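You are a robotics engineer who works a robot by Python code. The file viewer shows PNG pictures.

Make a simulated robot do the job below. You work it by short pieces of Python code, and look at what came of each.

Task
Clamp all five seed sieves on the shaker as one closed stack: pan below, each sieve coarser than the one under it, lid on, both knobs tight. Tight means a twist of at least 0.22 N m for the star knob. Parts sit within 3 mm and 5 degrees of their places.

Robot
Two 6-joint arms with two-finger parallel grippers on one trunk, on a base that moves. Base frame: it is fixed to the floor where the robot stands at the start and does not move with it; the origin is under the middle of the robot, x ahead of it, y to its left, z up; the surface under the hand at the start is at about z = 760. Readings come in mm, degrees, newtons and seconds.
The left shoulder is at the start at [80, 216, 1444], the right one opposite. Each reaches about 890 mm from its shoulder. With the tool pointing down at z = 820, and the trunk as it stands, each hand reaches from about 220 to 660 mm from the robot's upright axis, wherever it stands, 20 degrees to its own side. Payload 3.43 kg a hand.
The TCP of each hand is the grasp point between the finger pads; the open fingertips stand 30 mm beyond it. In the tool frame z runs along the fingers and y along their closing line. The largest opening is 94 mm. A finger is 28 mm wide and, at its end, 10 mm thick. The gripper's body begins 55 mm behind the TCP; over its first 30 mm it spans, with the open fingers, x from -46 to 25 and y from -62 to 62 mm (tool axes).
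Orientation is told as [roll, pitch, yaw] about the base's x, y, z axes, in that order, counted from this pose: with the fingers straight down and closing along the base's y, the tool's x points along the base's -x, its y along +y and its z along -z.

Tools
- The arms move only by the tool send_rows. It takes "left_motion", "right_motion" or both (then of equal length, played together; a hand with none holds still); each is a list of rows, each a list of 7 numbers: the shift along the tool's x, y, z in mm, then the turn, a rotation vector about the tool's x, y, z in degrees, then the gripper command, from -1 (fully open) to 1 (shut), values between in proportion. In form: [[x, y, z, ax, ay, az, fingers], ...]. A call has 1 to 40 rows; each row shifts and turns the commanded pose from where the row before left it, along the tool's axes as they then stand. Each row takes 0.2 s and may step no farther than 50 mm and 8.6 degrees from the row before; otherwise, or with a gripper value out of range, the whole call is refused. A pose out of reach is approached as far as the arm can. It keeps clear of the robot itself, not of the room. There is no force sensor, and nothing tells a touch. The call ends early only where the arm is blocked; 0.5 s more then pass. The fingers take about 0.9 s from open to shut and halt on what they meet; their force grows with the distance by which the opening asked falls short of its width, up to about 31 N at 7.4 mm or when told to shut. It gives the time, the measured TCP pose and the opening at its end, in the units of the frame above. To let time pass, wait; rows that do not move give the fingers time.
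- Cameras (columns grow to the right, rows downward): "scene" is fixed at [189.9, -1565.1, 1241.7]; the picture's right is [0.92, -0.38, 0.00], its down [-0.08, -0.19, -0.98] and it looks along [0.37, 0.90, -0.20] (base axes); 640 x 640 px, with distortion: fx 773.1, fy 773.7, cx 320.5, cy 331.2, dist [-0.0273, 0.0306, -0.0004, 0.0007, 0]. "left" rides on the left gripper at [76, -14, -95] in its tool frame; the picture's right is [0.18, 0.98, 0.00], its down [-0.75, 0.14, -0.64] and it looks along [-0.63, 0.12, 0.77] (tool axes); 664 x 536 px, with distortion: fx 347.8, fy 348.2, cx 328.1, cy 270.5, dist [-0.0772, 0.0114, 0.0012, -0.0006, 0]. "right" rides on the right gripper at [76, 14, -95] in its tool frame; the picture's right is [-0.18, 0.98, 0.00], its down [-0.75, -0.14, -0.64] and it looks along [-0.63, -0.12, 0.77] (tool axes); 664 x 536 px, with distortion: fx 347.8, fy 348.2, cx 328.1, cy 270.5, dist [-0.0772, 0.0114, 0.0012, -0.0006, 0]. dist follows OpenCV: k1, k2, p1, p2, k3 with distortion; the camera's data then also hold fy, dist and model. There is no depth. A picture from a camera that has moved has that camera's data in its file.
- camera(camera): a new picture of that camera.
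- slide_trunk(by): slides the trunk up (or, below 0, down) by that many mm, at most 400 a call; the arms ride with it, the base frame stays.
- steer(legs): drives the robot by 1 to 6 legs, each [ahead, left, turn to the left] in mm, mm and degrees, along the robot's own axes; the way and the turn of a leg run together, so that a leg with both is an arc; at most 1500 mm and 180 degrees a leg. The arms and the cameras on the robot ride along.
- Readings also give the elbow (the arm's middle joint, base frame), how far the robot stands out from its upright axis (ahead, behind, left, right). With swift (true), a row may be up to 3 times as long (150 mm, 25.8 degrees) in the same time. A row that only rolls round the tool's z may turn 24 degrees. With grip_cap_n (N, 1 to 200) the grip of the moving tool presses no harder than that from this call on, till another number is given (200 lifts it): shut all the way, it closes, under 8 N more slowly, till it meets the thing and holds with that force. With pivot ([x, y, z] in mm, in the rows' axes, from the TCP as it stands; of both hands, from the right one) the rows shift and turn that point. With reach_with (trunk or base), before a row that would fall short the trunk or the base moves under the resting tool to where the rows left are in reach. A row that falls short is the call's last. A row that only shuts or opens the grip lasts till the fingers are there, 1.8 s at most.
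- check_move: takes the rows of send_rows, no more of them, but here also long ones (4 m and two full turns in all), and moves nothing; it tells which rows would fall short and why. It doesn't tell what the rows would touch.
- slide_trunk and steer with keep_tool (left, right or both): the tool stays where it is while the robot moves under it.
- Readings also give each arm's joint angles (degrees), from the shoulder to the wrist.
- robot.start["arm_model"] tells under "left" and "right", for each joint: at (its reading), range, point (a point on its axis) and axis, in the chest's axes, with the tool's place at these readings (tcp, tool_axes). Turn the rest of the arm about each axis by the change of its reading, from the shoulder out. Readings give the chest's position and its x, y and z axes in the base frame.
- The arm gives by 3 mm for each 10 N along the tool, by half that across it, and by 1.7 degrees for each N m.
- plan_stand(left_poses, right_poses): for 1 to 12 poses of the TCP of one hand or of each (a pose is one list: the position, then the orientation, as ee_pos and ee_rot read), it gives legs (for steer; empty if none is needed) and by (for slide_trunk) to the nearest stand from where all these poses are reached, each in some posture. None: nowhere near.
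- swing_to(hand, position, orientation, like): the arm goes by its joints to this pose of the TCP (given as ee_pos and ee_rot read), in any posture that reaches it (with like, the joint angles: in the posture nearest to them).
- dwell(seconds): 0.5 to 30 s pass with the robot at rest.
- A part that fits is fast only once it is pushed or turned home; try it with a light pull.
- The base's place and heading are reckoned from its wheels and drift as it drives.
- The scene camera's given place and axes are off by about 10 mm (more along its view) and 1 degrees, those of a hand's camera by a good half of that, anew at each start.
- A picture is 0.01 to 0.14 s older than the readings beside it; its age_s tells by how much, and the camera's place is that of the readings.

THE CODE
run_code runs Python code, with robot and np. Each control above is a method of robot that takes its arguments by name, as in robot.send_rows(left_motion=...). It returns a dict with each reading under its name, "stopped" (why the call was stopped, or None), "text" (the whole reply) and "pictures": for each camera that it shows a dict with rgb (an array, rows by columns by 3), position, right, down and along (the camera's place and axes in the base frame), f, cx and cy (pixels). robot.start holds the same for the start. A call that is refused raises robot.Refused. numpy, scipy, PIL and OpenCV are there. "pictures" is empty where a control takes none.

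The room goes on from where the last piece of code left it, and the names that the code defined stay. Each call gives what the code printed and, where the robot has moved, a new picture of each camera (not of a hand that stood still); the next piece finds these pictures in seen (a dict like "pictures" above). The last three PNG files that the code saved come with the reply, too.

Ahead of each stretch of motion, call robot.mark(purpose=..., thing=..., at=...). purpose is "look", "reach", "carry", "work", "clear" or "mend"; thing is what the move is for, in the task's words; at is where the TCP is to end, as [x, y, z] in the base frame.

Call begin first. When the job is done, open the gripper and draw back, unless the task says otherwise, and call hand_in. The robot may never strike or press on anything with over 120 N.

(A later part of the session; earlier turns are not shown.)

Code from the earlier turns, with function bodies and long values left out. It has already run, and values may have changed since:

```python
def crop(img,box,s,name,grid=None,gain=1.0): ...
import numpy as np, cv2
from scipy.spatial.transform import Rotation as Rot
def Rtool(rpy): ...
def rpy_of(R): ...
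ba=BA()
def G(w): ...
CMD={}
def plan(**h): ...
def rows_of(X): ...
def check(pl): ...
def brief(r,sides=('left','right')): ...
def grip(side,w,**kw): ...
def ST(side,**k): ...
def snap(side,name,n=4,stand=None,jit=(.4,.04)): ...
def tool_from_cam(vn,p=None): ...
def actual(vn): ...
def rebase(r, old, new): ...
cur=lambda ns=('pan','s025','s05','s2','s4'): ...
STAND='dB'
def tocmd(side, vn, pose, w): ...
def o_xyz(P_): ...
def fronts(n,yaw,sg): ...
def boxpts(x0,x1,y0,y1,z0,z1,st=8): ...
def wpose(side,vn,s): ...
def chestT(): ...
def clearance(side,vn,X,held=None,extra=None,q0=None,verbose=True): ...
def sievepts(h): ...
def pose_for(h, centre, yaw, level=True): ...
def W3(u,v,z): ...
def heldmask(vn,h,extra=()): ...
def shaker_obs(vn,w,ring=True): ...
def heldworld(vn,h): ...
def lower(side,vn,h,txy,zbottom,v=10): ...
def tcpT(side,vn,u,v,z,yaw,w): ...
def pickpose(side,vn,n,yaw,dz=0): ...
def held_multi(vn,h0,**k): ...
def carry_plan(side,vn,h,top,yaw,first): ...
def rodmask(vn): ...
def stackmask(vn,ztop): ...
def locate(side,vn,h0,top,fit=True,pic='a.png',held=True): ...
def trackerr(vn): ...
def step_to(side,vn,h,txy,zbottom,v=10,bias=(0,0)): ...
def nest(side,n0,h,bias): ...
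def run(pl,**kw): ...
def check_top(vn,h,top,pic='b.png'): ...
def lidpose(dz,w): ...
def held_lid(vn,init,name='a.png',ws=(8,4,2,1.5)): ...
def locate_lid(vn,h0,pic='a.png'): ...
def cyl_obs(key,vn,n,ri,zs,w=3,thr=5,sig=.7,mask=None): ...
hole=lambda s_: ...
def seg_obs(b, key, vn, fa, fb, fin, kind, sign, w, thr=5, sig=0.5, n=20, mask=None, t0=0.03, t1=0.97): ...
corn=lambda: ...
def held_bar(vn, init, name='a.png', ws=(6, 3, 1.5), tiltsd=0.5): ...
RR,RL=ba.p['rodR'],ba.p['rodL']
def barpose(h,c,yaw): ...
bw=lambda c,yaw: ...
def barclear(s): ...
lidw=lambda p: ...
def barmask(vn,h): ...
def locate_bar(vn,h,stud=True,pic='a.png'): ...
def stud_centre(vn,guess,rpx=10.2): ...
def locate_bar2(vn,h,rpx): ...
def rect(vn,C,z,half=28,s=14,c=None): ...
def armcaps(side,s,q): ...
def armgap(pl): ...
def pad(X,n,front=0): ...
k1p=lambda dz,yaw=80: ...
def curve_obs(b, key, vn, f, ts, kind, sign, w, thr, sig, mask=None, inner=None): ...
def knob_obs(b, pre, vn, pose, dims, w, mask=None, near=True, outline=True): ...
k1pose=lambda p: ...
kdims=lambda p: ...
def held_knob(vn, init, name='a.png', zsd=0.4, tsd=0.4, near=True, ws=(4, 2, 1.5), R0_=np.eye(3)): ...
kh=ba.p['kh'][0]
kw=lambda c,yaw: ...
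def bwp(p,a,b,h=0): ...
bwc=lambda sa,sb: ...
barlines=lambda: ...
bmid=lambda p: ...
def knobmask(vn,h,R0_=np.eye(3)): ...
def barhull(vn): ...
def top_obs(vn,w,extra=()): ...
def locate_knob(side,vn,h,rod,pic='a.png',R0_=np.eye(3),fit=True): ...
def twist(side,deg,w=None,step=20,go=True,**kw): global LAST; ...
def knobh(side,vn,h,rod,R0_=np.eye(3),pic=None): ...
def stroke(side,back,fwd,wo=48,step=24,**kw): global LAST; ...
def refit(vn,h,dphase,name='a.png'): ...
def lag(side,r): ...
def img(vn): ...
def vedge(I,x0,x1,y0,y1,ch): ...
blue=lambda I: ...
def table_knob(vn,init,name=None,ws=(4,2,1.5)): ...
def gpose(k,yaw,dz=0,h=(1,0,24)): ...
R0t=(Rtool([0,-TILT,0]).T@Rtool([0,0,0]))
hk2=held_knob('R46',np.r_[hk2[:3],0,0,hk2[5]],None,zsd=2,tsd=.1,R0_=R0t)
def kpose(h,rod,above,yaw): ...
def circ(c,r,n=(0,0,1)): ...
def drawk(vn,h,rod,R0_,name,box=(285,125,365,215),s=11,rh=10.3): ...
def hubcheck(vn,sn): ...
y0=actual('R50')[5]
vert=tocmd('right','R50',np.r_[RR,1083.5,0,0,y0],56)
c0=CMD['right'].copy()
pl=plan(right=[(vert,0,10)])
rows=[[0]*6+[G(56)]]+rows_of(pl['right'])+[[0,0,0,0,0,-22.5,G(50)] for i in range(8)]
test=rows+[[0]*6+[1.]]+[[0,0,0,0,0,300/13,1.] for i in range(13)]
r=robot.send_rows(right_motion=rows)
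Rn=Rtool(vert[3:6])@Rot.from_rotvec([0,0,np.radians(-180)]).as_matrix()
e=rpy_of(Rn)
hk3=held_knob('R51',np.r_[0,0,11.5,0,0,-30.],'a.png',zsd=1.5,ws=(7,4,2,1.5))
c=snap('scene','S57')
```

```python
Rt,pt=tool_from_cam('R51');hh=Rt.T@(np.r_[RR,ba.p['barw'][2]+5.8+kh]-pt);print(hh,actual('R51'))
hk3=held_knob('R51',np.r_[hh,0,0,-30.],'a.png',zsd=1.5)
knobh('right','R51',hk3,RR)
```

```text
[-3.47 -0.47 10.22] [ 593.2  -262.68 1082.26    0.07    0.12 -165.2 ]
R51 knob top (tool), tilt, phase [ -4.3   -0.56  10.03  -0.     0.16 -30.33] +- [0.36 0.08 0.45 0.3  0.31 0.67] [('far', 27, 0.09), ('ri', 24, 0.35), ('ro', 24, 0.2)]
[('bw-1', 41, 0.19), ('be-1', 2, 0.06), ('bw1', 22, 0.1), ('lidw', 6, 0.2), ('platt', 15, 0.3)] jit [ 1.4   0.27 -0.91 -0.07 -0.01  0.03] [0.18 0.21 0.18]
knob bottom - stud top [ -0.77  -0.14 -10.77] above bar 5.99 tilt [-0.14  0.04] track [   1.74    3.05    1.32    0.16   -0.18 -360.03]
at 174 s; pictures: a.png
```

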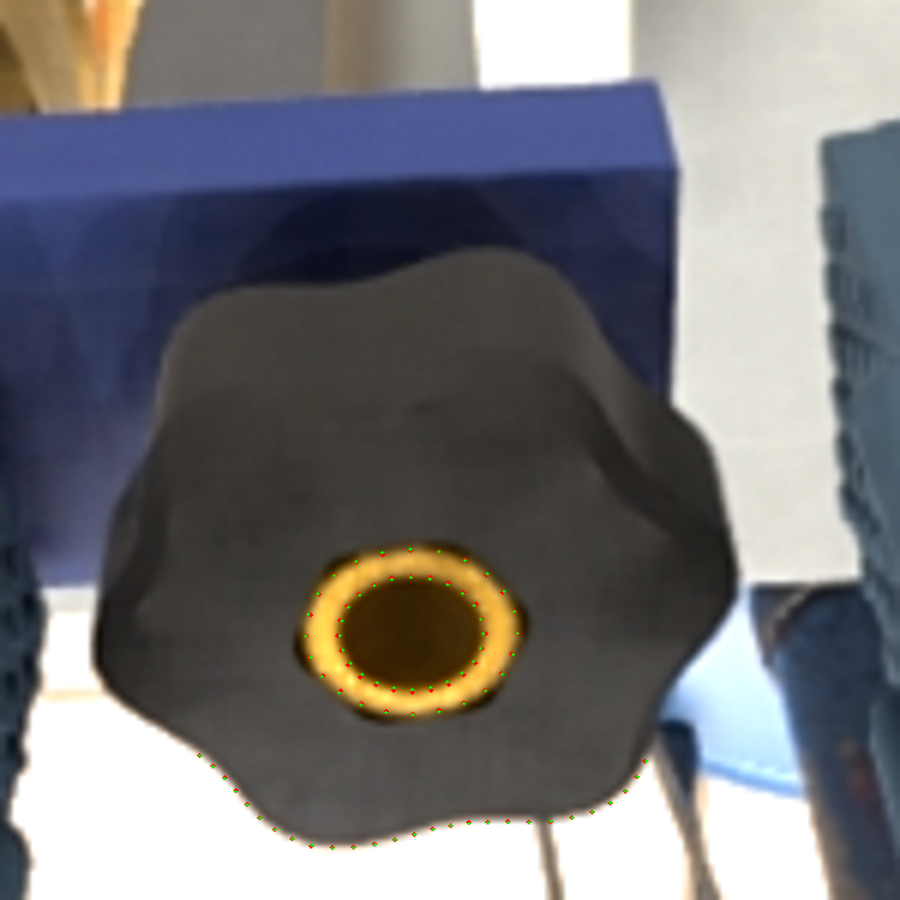

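```python
d=Rtool(CMD['right'][3:6])@np.array([-4.1,-0.3,-2.5]);print(d)
st=ST('right',dx=d[0],dy=d[1],dz=d[2]);st[6]=46
r=run(plan(right=[(st,0,4)]))
snap('right','R52',stand=STAND,jit=(.9,.08),n=6)
hk3=held_knob('R52',np.r_[-.3,-.3,12.3,0,0,-30.3],'a.png',zsd=1.5)
knobh('right','R52',hk3,RR)
```

```text
[-4.05 -0.8   2.48]
t 175.1 stopped None chest [99.9, -518.4, 1506.2] base [103.0, -520.4, 35.1]
  right [ 582.8 -254.3 1084.8    0.1    0.1 -164.7] w 45.8 read-cmd [ 1.01  3.74  1.64  0.19 -0.21  0.01] q [ -18   25    0   89    0 -114 -142]
R52 cam in tool [ 76.36  13.44 -95.34] [-0.6297, -0.1193, 0.7676]
R52 knob top (tool), tilt, phase [ -0.46   0.53  12.53  -0.03   0.2  -30.35] +- [0.33 0.07 0.45 0.31 0.32 0.65] [('far', 27, 0.1), ('ri', 24, 0.48), ('ro', 24, 0.16)]
[('bw-1', 42, 0.1), ('bw1', 24, 0.1), ('lidw', 7, 0.21), ('platt', 16, 0.25)] jit [ 0.88 -0.79 -0.55 -0.07  0.03  0.04] [0.19 0.36 0.17]
knob bottom - stud top [ -0.48  -0.24 -10.41] above bar 6.36 tilt [-0.14  0.04] track [   2.07    3.79    1.7     0.17   -0.18 -359.96]
at 175 s; pictures: scene, right, a.png
```

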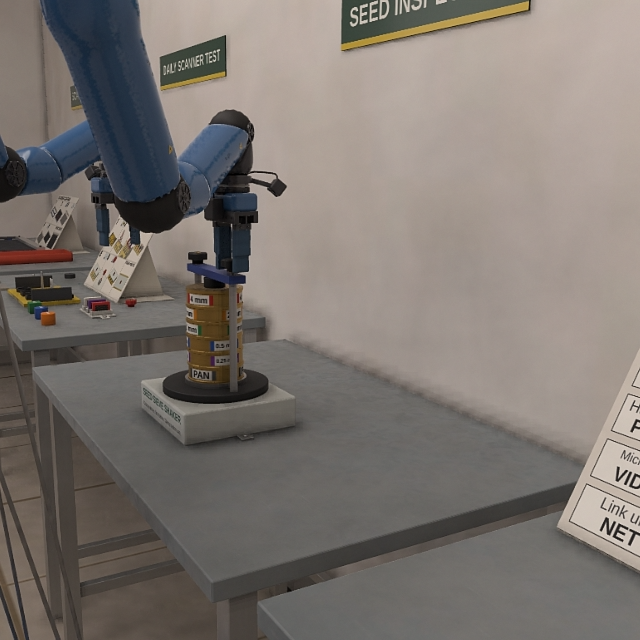

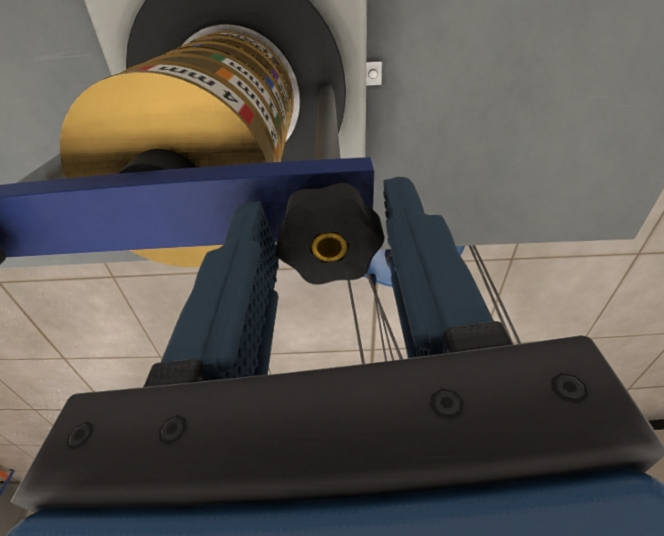

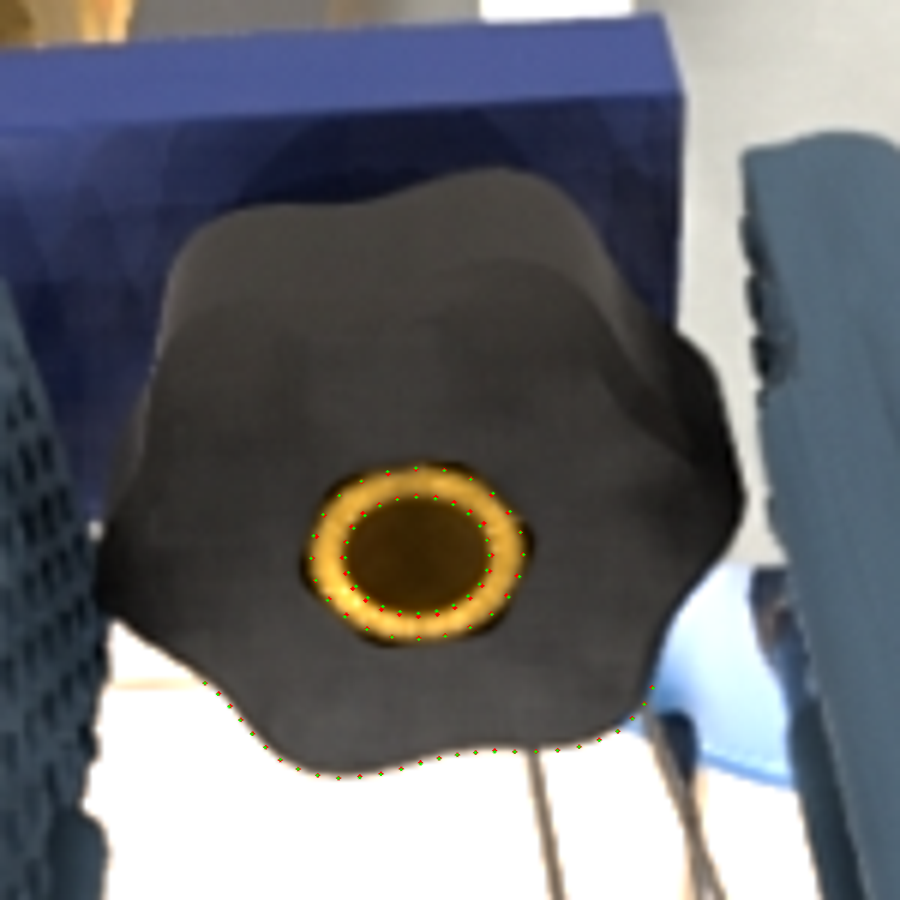

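```python
robot.mark(purpose='work',thing='star knob',at=[582,-258,1080])
rows=[[0]*6+[1.],[0,0,3,0,0,0,1.]]+[[0,0,0,0,0,300/13,1.] for i in range(13)]
t=robot.check_move(right_motion=rows)['text'];assert t.startswith('every row is in reach'),t
r=robot.send_rows(right_motion=rows)
R_=Rtool(CMD['right'][3:6]);p_=CMD['right'][:3]+R_@[0,0,3.]
Rn=R_@Rot.from_rotvec([0,0,np.radians(300)]).as_matrix();e=rpy_of(Rn);e[2]+=360*np.round((CMD['right'][5]-300-e[2])/360)
CMD['right']=np.r_[p_,e,0];LAST=r;brief(r,sides=('right',));print(r["right joints allow a turn about the tool's z of"],lag('right',r))
snap('right','R53',stand=STAND,jit=(.9,.08),n=6)
hk3=refit('R53',np.r_[-.4,-.3,12.4,0,0,-30.],0)
knobh('right','R53',hk3,RR)
c=snap('scene','S58');crop(c['rgb'],(185,210,285,310),9,'b.png',gain=1.6)
```

```text
t 179.0 stopped None chest [100.3, -518.8, 1506.3] base [103.0, -520.3, 35.1]
  right [ 582.9 -255.2 1084.4    0.2    0.  -104.8] w 33.7 read-cmd [ 1.1   2.83  4.24 -0.02 -0.23 -0.09] q [ -18   25    0   89    0 -114  158]
[10.0, -330.0] -0.08692409155824521
R53 cam in tool [ 76.61  15.46 -94.85] [-0.6321, -0.1205, 0.7654]
R53 knob top (tool), tilt, phase [ -0.51  -0.33  12.73  -0.13   0.1  -29.8 ] +- [0.35 0.08 0.46 0.32 0.32 0.67] [('far', 24, 0.1), ('ri', 23, 0.77), ('ro', 24, 0.36)]
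phase expected -30.0 got -29.8
[('bw-1', 18, 0.25), ('bw1', 20, 0.1), ('lidw', 16, 0.2), ('platt', 8, 0.43)] jit [-0.12  0.7  -0.82 -0.04 -0.03  0.06] [0.16 0.3  0.21]
knob bottom - stud top [ -0.61  -0.28 -11.52] above bar 5.25 tilt [-0.04  0.16] track [ 2.14  3.6   3.79 -0.14 -0.38 -0.05]
at 179 s; pictures: scene, right, a.png, b.png
```

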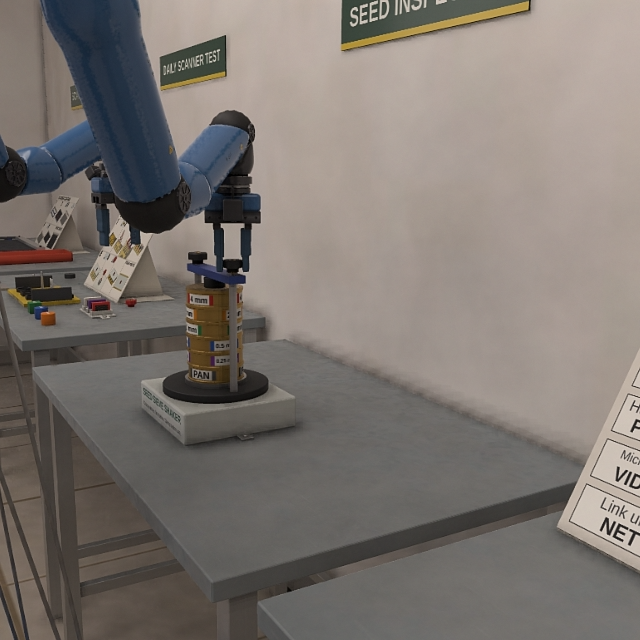

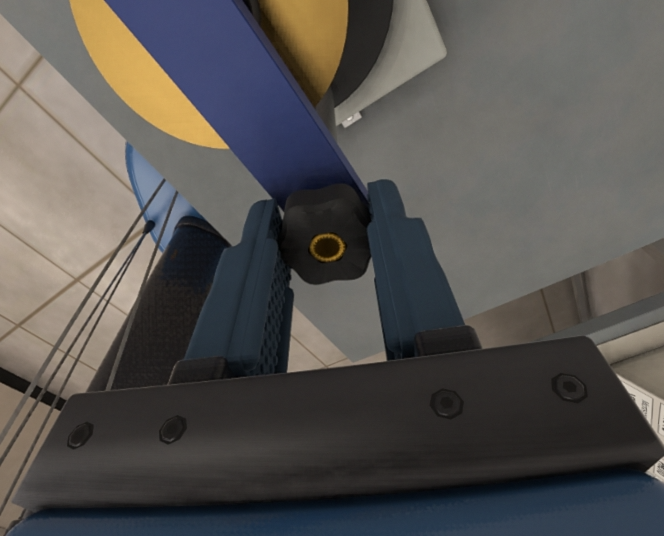

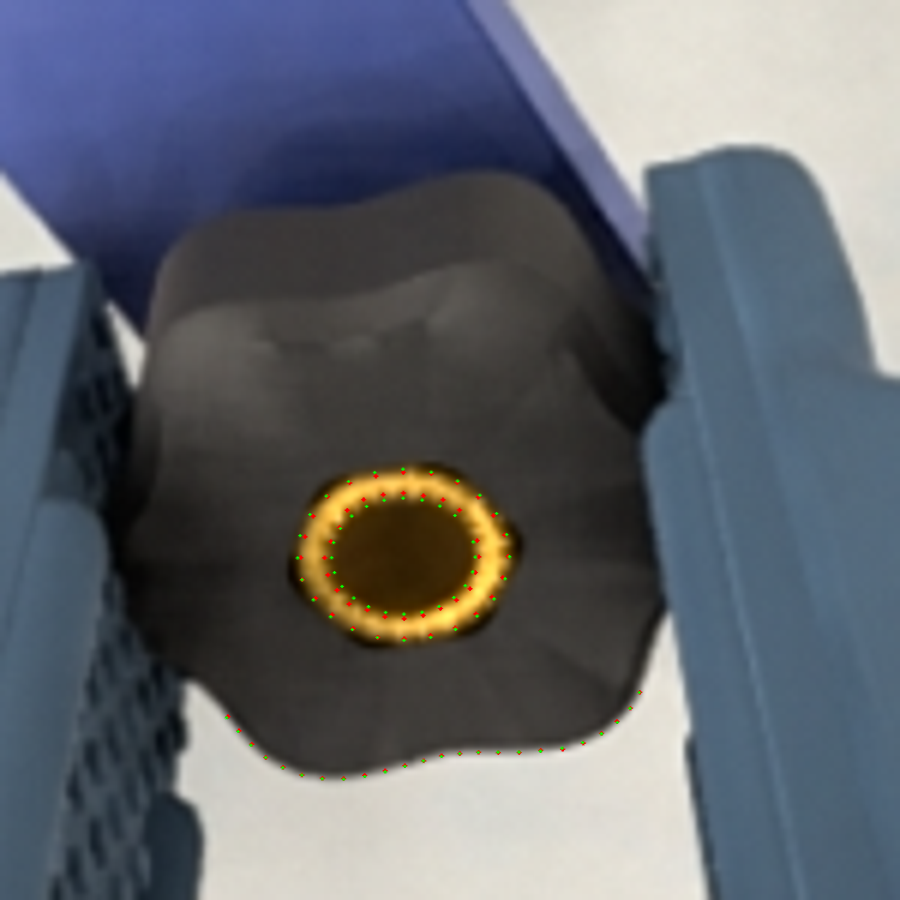

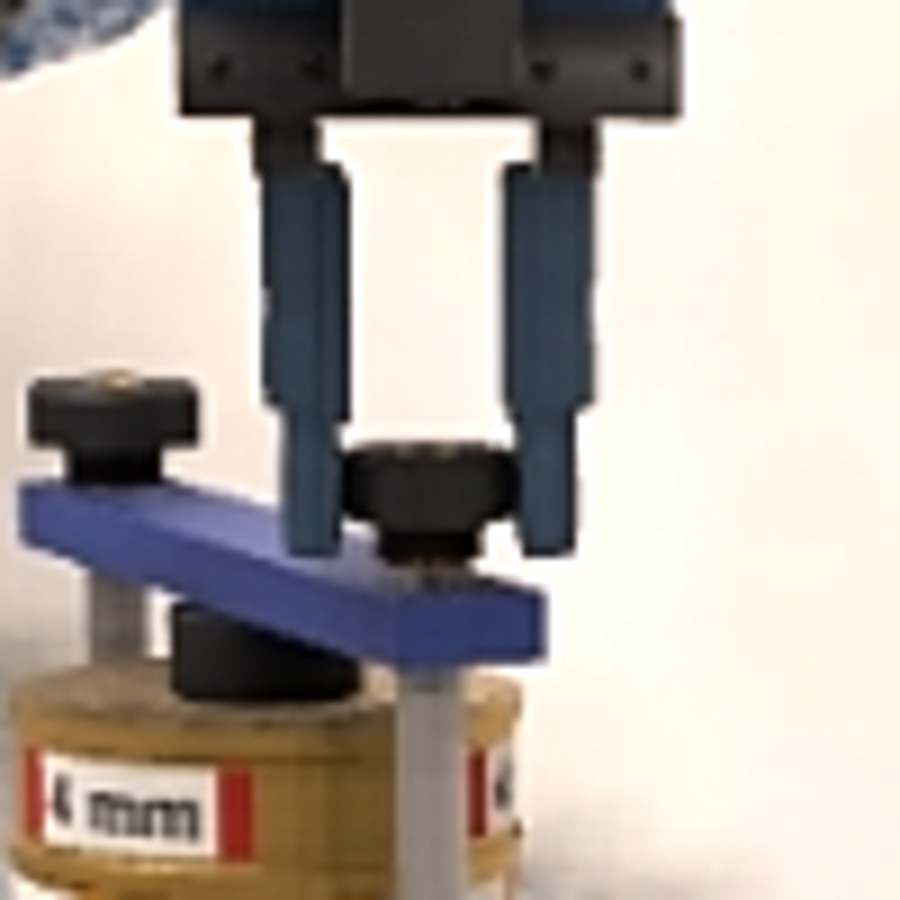

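```python
for i,(vn,zk) in enumerate((('R54',11.6),('R55',12.6),('R56',13.7))):
    r=stroke('right',300,300)
    print('lag',lag('right',r))
    snap('right',vn,stand=STAND,jit=(.9,.08),n=6)
    hk3=held_knob(vn,np.r_[-.4,-.3,zk,0,0,-30.],'a.png',zsd=1.5,ws=(5,3,2,1.5))
    knobh('right',vn,hk3,RR)
    if lag('right',r)>.5 or r['stopped'] or r['right_width']>34.3: break
c=snap('scene','S59');crop(c['rgb'],(185,210,285,310),9,'b.png',gain=1.6)
```

```text
t 186.3 stopped None chest [100.3, -518.6, 1506.2] base [102.9, -520.3, 35.1]
  right [ 583.2 -256.7 1081.7    0.2    0.  -104.7] w 33.7 read-cmd [ 1.4   1.33  1.54 -0.02 -0.23  0.01] q [ -18   25    0   89    0 -114  158]
lag 0.013075908441749107
R54 cam in tool [ 77.18  15.12 -93.15] [-0.631, -0.1194, 0.7665]
R54 knob top (tool), tilt, phase [ -0.35  -0.38  10.8   -0.12   0.12 -29.43] +- [0.38 0.08 0.49 0.32 0.32 0.69] [('far', 23, 0.09), ('ri', 22, 0.75), ('ro', 24, 0.28)]
[('bw-1', 18, 0.2), ('bw1', 20, 0.1), ('lidw', 16, 0.2), ('platt', 9, 0.32)] jit [-0.41  1.16  0.57 -0.03  0.01  0.04] [0.16 0.29 0.2 ]
knob bottom - stud top [ -0.67  -0.32 -12.73] above bar 4.04 tilt [-0.08  0.08] track [ 2.06  3.33  0.65 -0.12 -0.29  0.06]
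t 193.4 stopped None chest [101.5, -520.6, 1505.9] base [102.9, -520.4, 35.1]
  right [ 583.3 -257.1 1080.5   -0.1   -0.2 -105.2] w 33.7 read-cmd [ 1.5   0.93  0.34 -0.32 -0.43 -0.49] q [ -18   25    0   89    0 -114  159]
lag -0.4869240915582509
R55 cam in tool [ 77.88  14.23 -95.1 ] [-0.6296, -0.119, 0.7677]
R55 knob top (tool), tilt, phase [  0.34  -0.35  12.2   -0.18   0.08 -29.78] +- [0.36 0.08 0.49 0.32 0.33 0.67] [('far', 24, 0.1), ('ri', 22, 0.82), ('ro', 24, 0.33)]
[('bw-1', 18, 0.19), ('bw1', 20, 0.09), ('lidw', 16, 0.14), ('platt', 9, 0.43)] jit [-0.11 -0.2   0.1  -0.1  -0.03  0.04] [0.16 0.29 0.2 ]
knob bottom - stud top [ -0.72  -0.55 -13.93] above bar 2.84 tilt [0.14 0.19] track [ 1.93  2.51  0.85 -0.3  -0.45 -0.49]
t 200.6 stopped None chest [101.5, -520.2, 1506.4] base [102.9, -520.4, 35.1]
  right [ 583.2 -257.1 1080.1    0.    -0.1 -105. ] w 33.7 read-cmd [ 1.4   0.93 -0.06 -0.22 -0.33 -0.29] q [ -18   25    0   89    0 -114  158]
lag -0.28692409155826226
R56 cam in tool [ 76.94  14.23 -95.43] [-0.6311, -0.119, 0.7665]
R56 knob top (tool), tilt, phase [  0.22  -0.36  12.85  -0.1    0.03 -30.07] +- [0.36 0.08 0.49 0.32 0.33 0.67] [('far', 24, 0.08), ('ri', 22, 0.84), ('ro', 24, 0.29)]
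[('bw-1', 18, 0.21), ('bw1', 20, 0.11), ('lidw', 16, 0.16), ('platt', 9, 0.39)] jit [ 0.21  0.83 -0.38 -0.06 -0.03  0.06] [0.16 0.29 0.2 ]
knob bottom - stud top [ -0.75  -0.67 -15.02] above bar 1.74 tilt [0.02 0.2 ] track [ 1.88  2.51  0.41 -0.19 -0.43 -0.3 ]
at 201 s; pictures: scene, right, a.png, b.png
```

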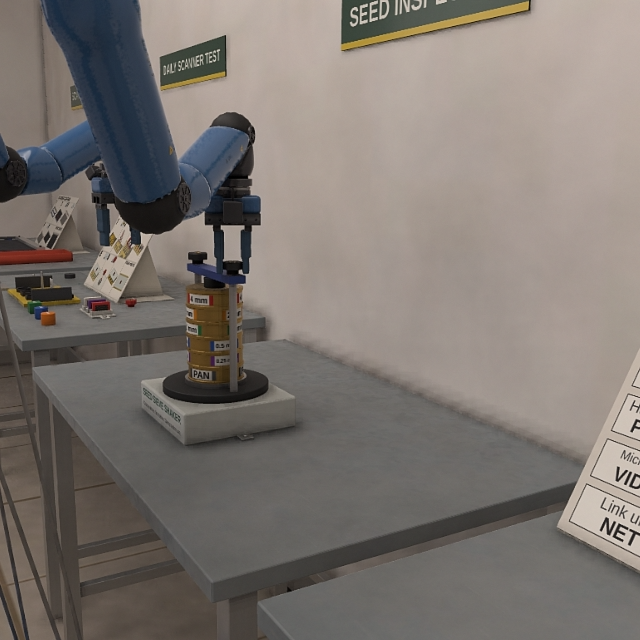

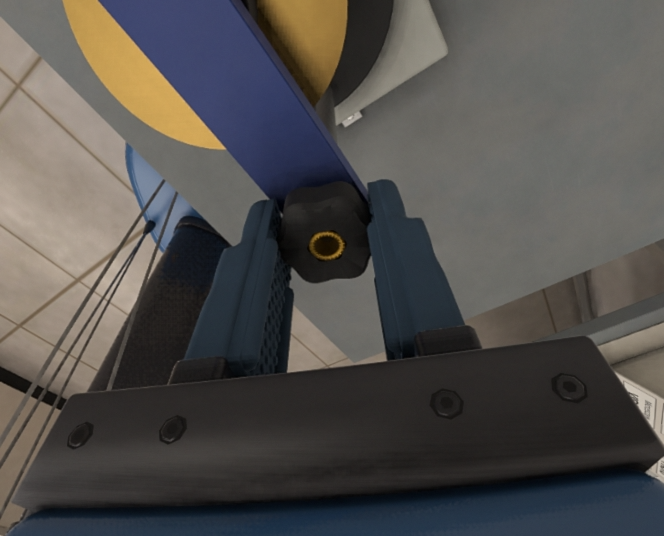

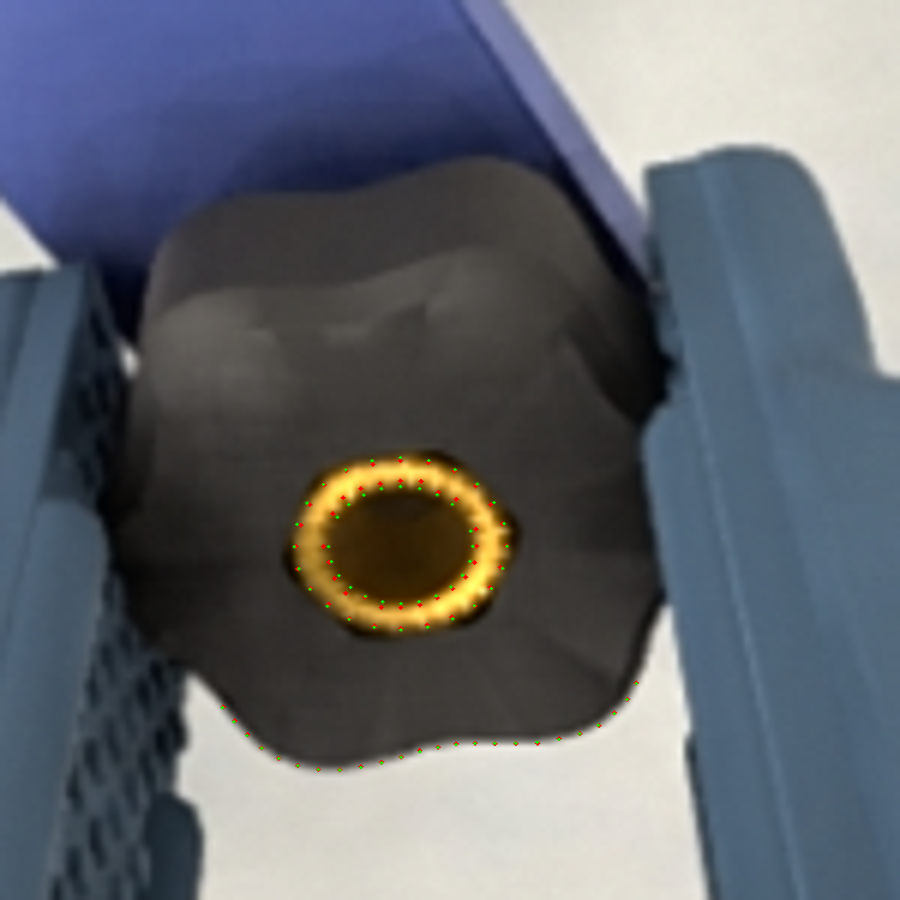

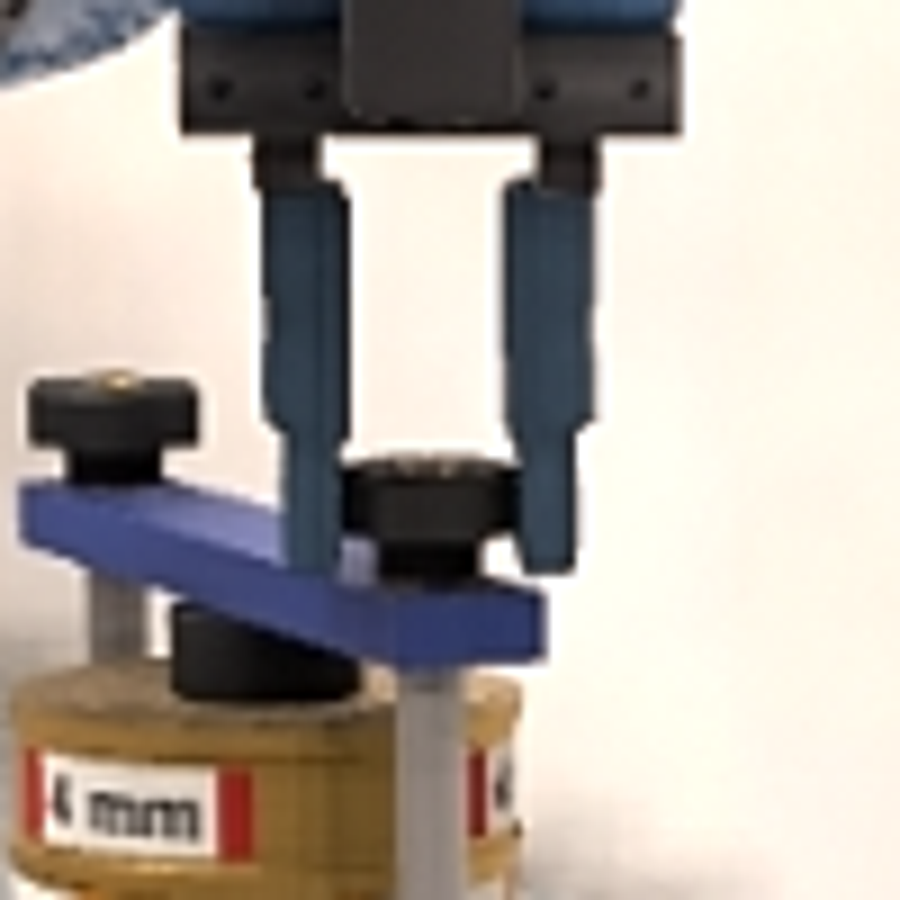

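```python
r=stroke('right',300,200)
done=200;log=[(done,round(lag('right',r),2),r['right_width'])]
while done<300 and lag('right',r)<0.7 and r['right_width']<34.3 and not r['stopped']:
    s=20 if lag('right',r)<.35 else 12
    s=min(s,304-done)
    r=twist('right',s);done+=s;log.append((done,round(lag('right',r),2),r['right_width']))
print(log)
snap('right','R57',stand=STAND,jit=(.9,.08),n=6)
hk3=held_knob('R57',np.r_[-.2,-.3,14,0,0,-30.],'a.png',zsd=1.5,ws=(5,3,2,1.5));knobh('right','R57',hk3,RR)
c=snap('scene','S60');crop(c['rgb'],(185,210,285,310),9,'b.png',gain=1.6)
```

```text
t 207.3 stopped None chest [101.3, -519.8, 1506.4] base [103.0, -520.4, 35.1]
  right [ 584.1 -254.8 1081.1   -0.1   -0.1   -5. ] w 33.7 read-cmd [ 2.3   3.23  0.94 -0.29  0.16 -0.29] q [ -18   25    0   89    0 -114   58]
t 208.0 stopped None chest [102.4, -518.6, 1506.0] base [103.0, -520.4, 35.1]
  right [ 584.  -255.2 1081.    -0.1   -0.2  -25.1] w 33.7 read-cmd [ 2.2   2.83  0.84 -0.37 -0.02 -0.39] q [ -18   25    0   89    0 -114   78]
t 208.5 stopped None chest [100.8, -519.6, 1507.1] base [103.0, -520.4, 35.1]
  right [ 583.7 -256.4 1081.2   -0.1   -0.2  -44.8] w 33.7 read-cmd [ 1.9   1.63  1.04 -0.41 -0.13 -0.09] q [ -18   25    0   89    0 -114   98]
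t 209.2 stopped None chest [100.3, -519.3, 1507.1] base [102.9, -520.4, 35.1]
  right [ 583.3 -256.7 1081.2    0.1   -0.2  -64.3] w 33.7 read-cmd [ 1.5   1.33  1.04 -0.22 -0.24  0.41] q [ -18   25    0   89    0 -114  118]
t 209.9 stopped None chest [100.4, -519.3, 1507.1] base [103.0, -520.3, 35.1]
  right [ 582.5 -255.6 1081.5    0.1   -0.1  -75.8] w 33.7 read-cmd [ 0.7   2.43  1.34 -0.21 -0.2   0.91] q [ -18   25    0   89    0 -114  129]
[(200, np.float64(-0.29), 33.7), (220, np.float64(-0.39), 33.7), (240, np.float64(-0.09), 33.7), (260, np.float64(0.41), 33.7), (272, np.float64(0.91), 33.7)]
R57 cam in tool [ 76.62  15.88 -95.41] [-0.6319, -0.1192, 0.7658]
R57 knob top (tool), tilt, phase [  0.08  -0.26  14.25   0.04   0.05 -29.41] +- [0.36 0.08 0.49 0.32 0.33 0.67] [('far', 24, 0.1), ('ri', 23, 0.48), ('ro', 24, 0.3)]
[('bw-1', 14, 0.18), ('bw1', 16, 0.09), ('lidw', 7, 0.09)] jit [-0.09  0.15 -1.07  0.   -0.01  0.04] [0.17 0.35 0.23]
knob bottom - stud top [ -0.46  -0.03 -15.71] above bar 1.05 tilt [-0.12  0.18] track [ 2.06  3.43  1.12 -0.23 -0.3   0.89]
at 210 s; pictures: scene, right, a.png, b.png
```

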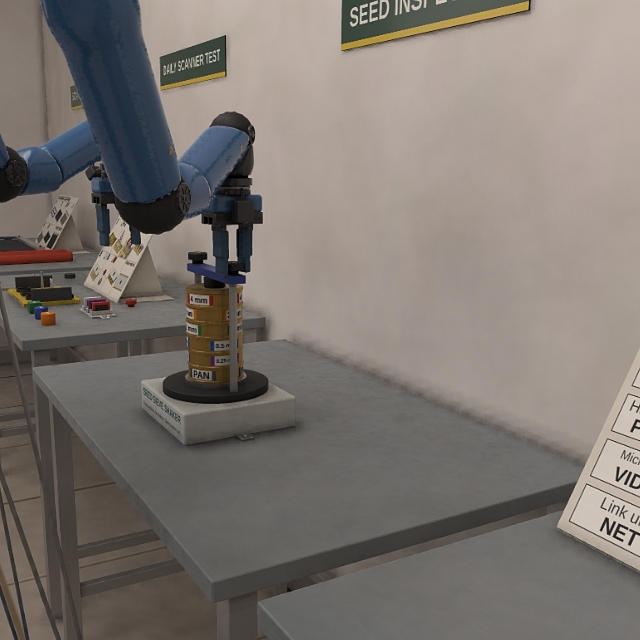

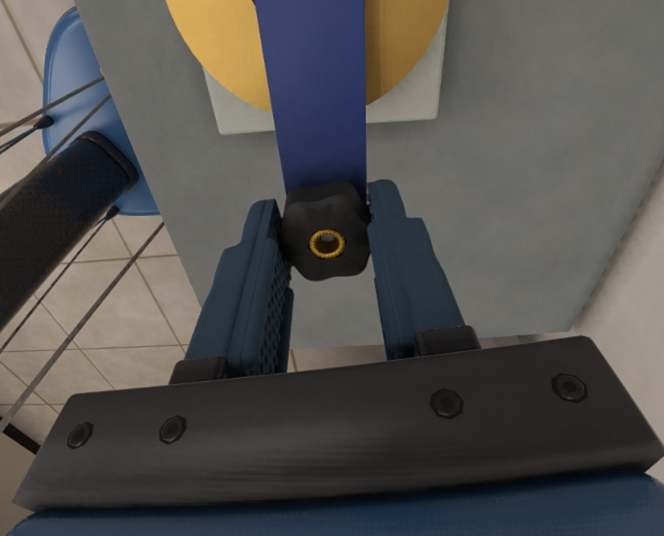

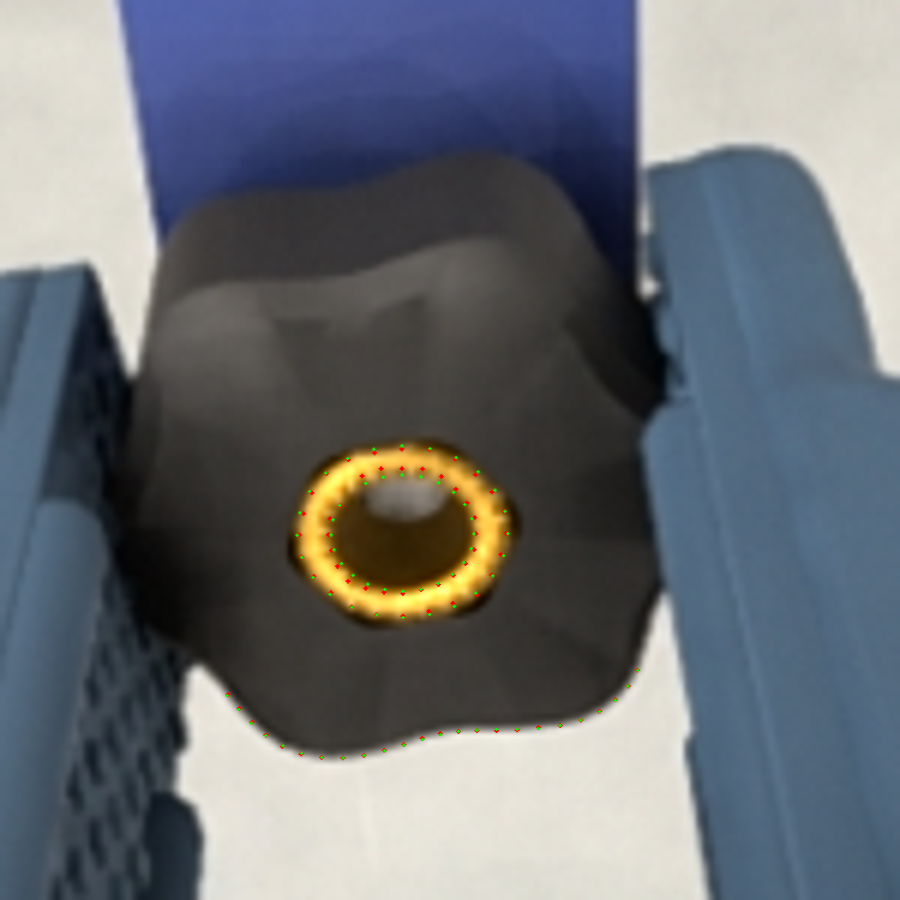

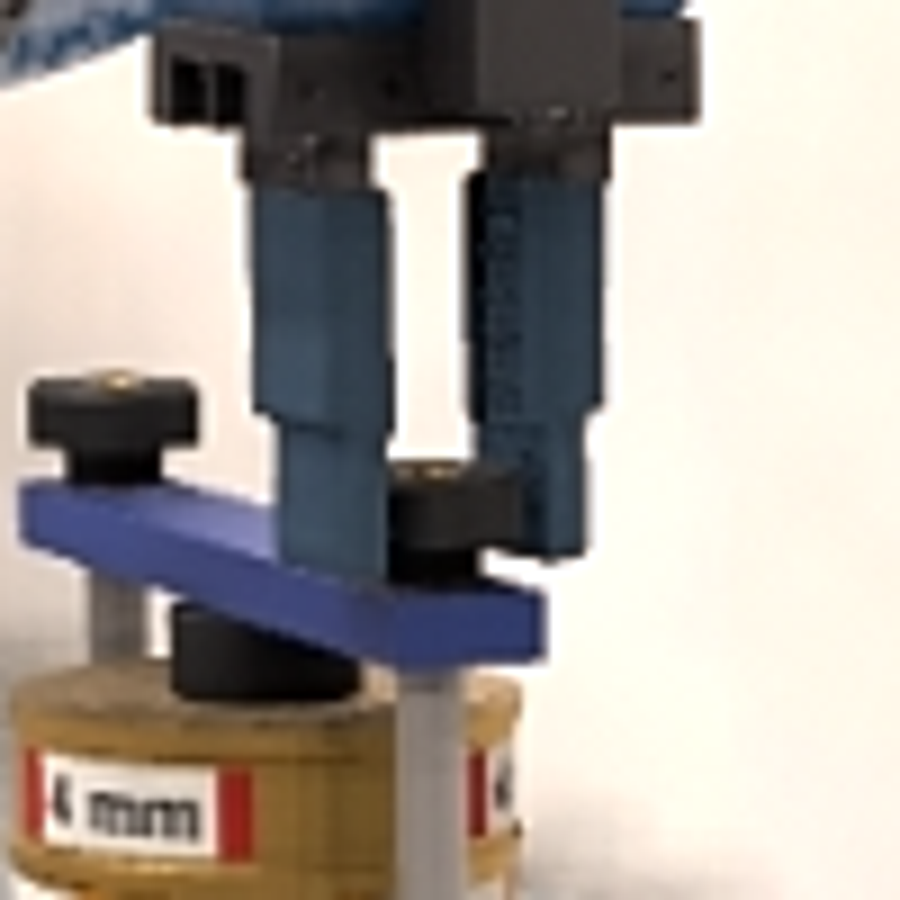

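```python
r=twist('right',7);print('lag',lag('right',r))
snap('right','R58',stand=STAND,jit=(.9,.08),n=6)
h58=held_knob('R58',hk3,None,zsd=1.5)
d=np.array([np.cos(np.radians(52.8)),np.sin(np.radians(52.8)),0])
Rn=Rot.from_rotvec(np.radians(12)*np.array([d[1],-d[0],0])).as_matrix()@Rtool(CMD['right'][3:6])
e=rpy_of(Rn);e[2]+=360*np.round((CMD['right'][5]-e[2])/360)
A=np.r_[CMD['right'][:3]+[0,0,34]-d*4,e,62]
B=np.r_[o_xyz(W3(670,-490,1105)),e,62];print(A,B)
robot.mark(purpose='clear',thing='star knob',at=[round(float(v)) for v in B[:3]])
r=grip('right',62);print('lag after release',lag('right',r))
snap('right','R59',stand=STAND,jit=(.9,.08),n=6)
h59=held_knob('R59',h58+[0,0,0,0,0,1.5],'a.png',zsd=1.5,ws=(6,4,2,1.5))
pl=plan(right=[(A,8,12),(B,0,35)]);check(pl);print(pl['right'].round(1))
```

```text
t 210.4 stopped None chest [100.5, -519.3, 1507.1] base [103.0, -520.4, 35.1]
  right [ 582.4 -255.5 1081.4    0.1   -0.2  -82.3] w 34.0 read-cmd [ 0.6   2.53  1.24 -0.19 -0.34  1.41] q [ -18   25    0   89    0 -114  136]
lag 1.4131746216107217
R58 cam in tool [ 76.29  16.38 -95.54] [-0.631, -0.1171, 0.7669]
R58 knob top (tool), tilt, phase [ -0.13  -0.3   14.37   0.06   0.13 -28.78] +- [0.36 0.08 0.49 0.32 0.33 0.68] [('far', 24, 0.09), ('ri', 23, 0.71), ('ro', 24, 0.34)]
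[ 579.38 -261.22 1114.16    8.62    8.81  -83.06   62.  ] [ 722.3  -391.33 1104.74    8.62    8.81  -83.06   62.  ]
t 211.3 stopped None chest [101.0, -519.4, 1507.9] base [102.8, -520.3, 35.1]
  right [ 581.9 -255.  1081.1    0.1   -0.1  -83.6] w 61.9 read-cmd [ 0.1   3.03  0.94 -0.19 -0.24  0.11] q [ -19   25    0   89    0 -114  137]
lag after release 0.11317462161071035
R59 cam in tool [ 76.18  14.77 -94.31] [-0.6275, -0.1171, 0.7697]
R59 knob top (tool), tilt, phase [ -1.36   1.59  13.91   0.03   0.07 -28.11] +- [0.36 0.07 0.48 0.31 0.32 0.67] [('far', 27, 0.09), ('ri', 22, 0.75), ('ro', 24, 0.35)]
rows {'right': 11} every row is in reach
[[ 581.8 -258.  1080.2    0.3    0.1  -83.7   62. ]
 [ 581.4 -258.6 1086.     1.7    1.6  -83.6   62. ]
 [ 580.6 -259.6 1096.9    4.4    4.4  -83.4   62. ]
 [ 579.9 -260.7 1107.9    7.1    7.2  -83.2   62. ]
 [ 590.8 -271.6 1113.4    8.6    8.8  -83.1   62. ]
 [ 612.6 -291.5 1112.     8.6    8.8  -83.1   62. ]
 [ 636.3 -313.  1110.4    8.6    8.8  -83.1   62. ]
 [ 659.9 -334.6 1108.9    8.6    8.8  -83.1   62. ]
 [ 683.6 -356.1 1107.3    8.6    8.8  -83.1   62. ]
 [ 705.  -375.5 1105.9    8.6    8.8  -83.1   62. ]
 [ 717.9 -387.3 1105.     8.6    8.8  -83.1   62. ]
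 [ 722.3 -391.3 1104.7    8.6    8.8  -83.1   62. ]]
at 211 s; pictures: scene, right, a.png
```

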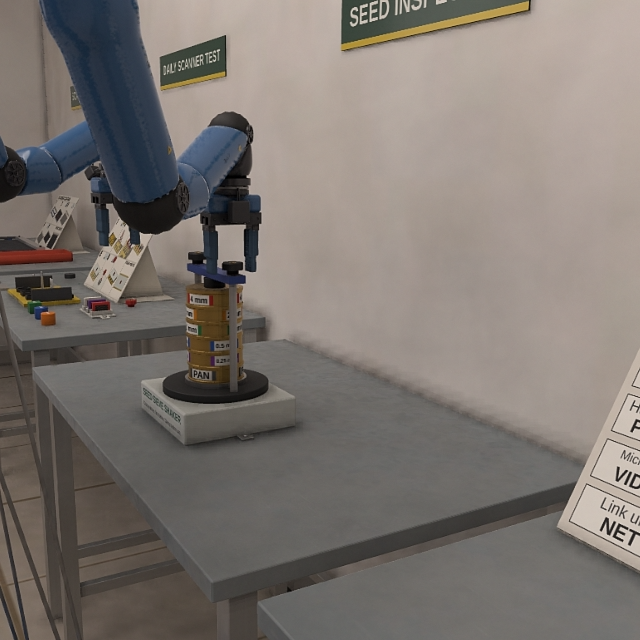

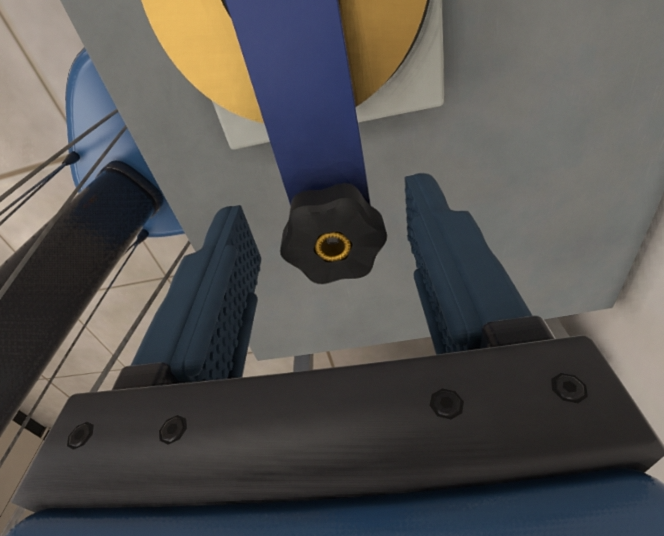

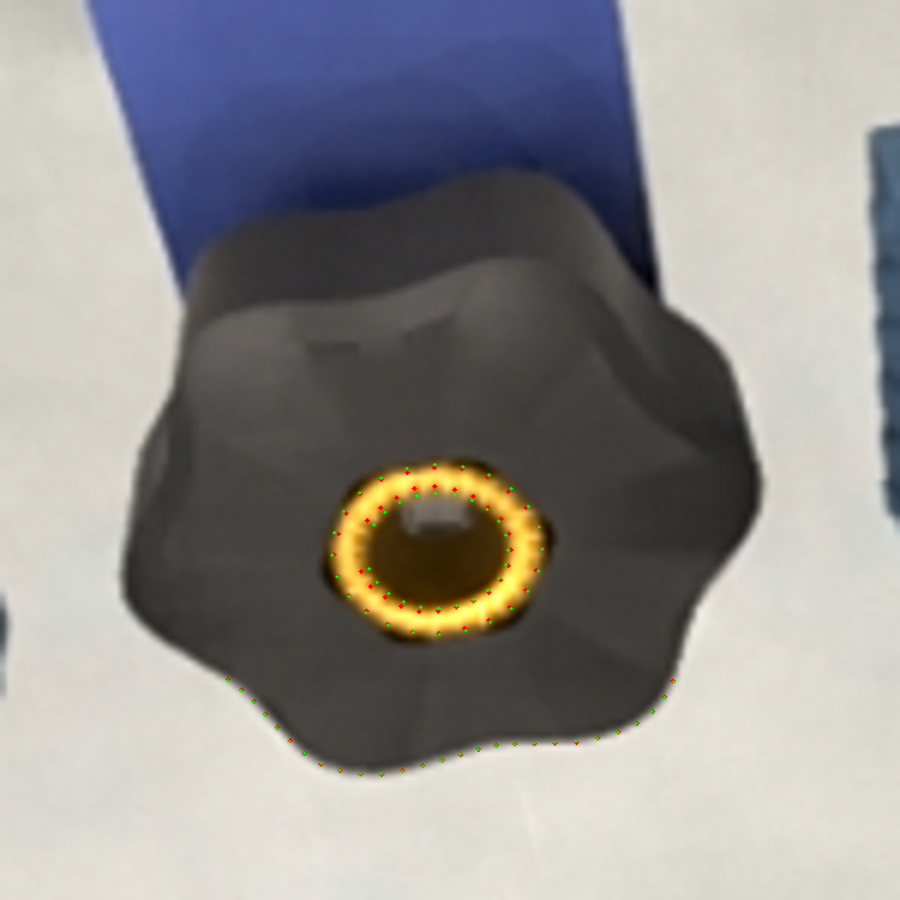

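```python
r=run(pl)
c=snap('scene','S61',n=10);crop(c['rgb'],(130,235,310,455),5,'a.png',gain=1.7)
snap('left','L36',stand=STAND,jit=(.9,.08),n=8);crop(img('L36'),(270,220,440,370),6,'b.png',gain=1.7)
for vn in('S44','S53','S61'):
    I=img(vn).astype(float)
    print(vn,'left end bottom %.2f'%vedge(I,188,191,268,276,blue),'mid bottom %.2f'%vedge(I,207,211,274,281,blue),'right end bottom %.2f'%vedge(I,238,244,280,288,blue))
D=np.abs(img('S61')/img('S61')[300:390,185:245].mean()-img('S44')/img('S44')[300:390,185:245].mean()).mean(-1)
crop(np.dstack([D*400]*3),(130,235,310,455),4,'c.png')
```

```text
t 213.8 stopped None chest [100.9, -519.6, 1507.9] base [103.0, -520.4, 35.1]
  right [ 723.3 -390.2 1105.5    8.1    9.1  -82.9] w 61.9 read-cmd [ 1.    1.13  0.76 -0.52  0.29  0.16] q [   6   22    0   97    6 -108  115]
L36 cam in tool [ 76.35 -13.89 -96.1 ] [-0.6304, 0.1179, 0.7673]
S44 left end bottom 270.24 mid bottom 277.71 right end bottom 283.10
S53 left end bottom 270.38 mid bottom 277.64 right end bottom 283.09
S61 left end bottom 270.37 mid bottom 277.81 right end bottom 283.08
at 214 s; pictures: scene, right, a.png, b.png, c.png
```

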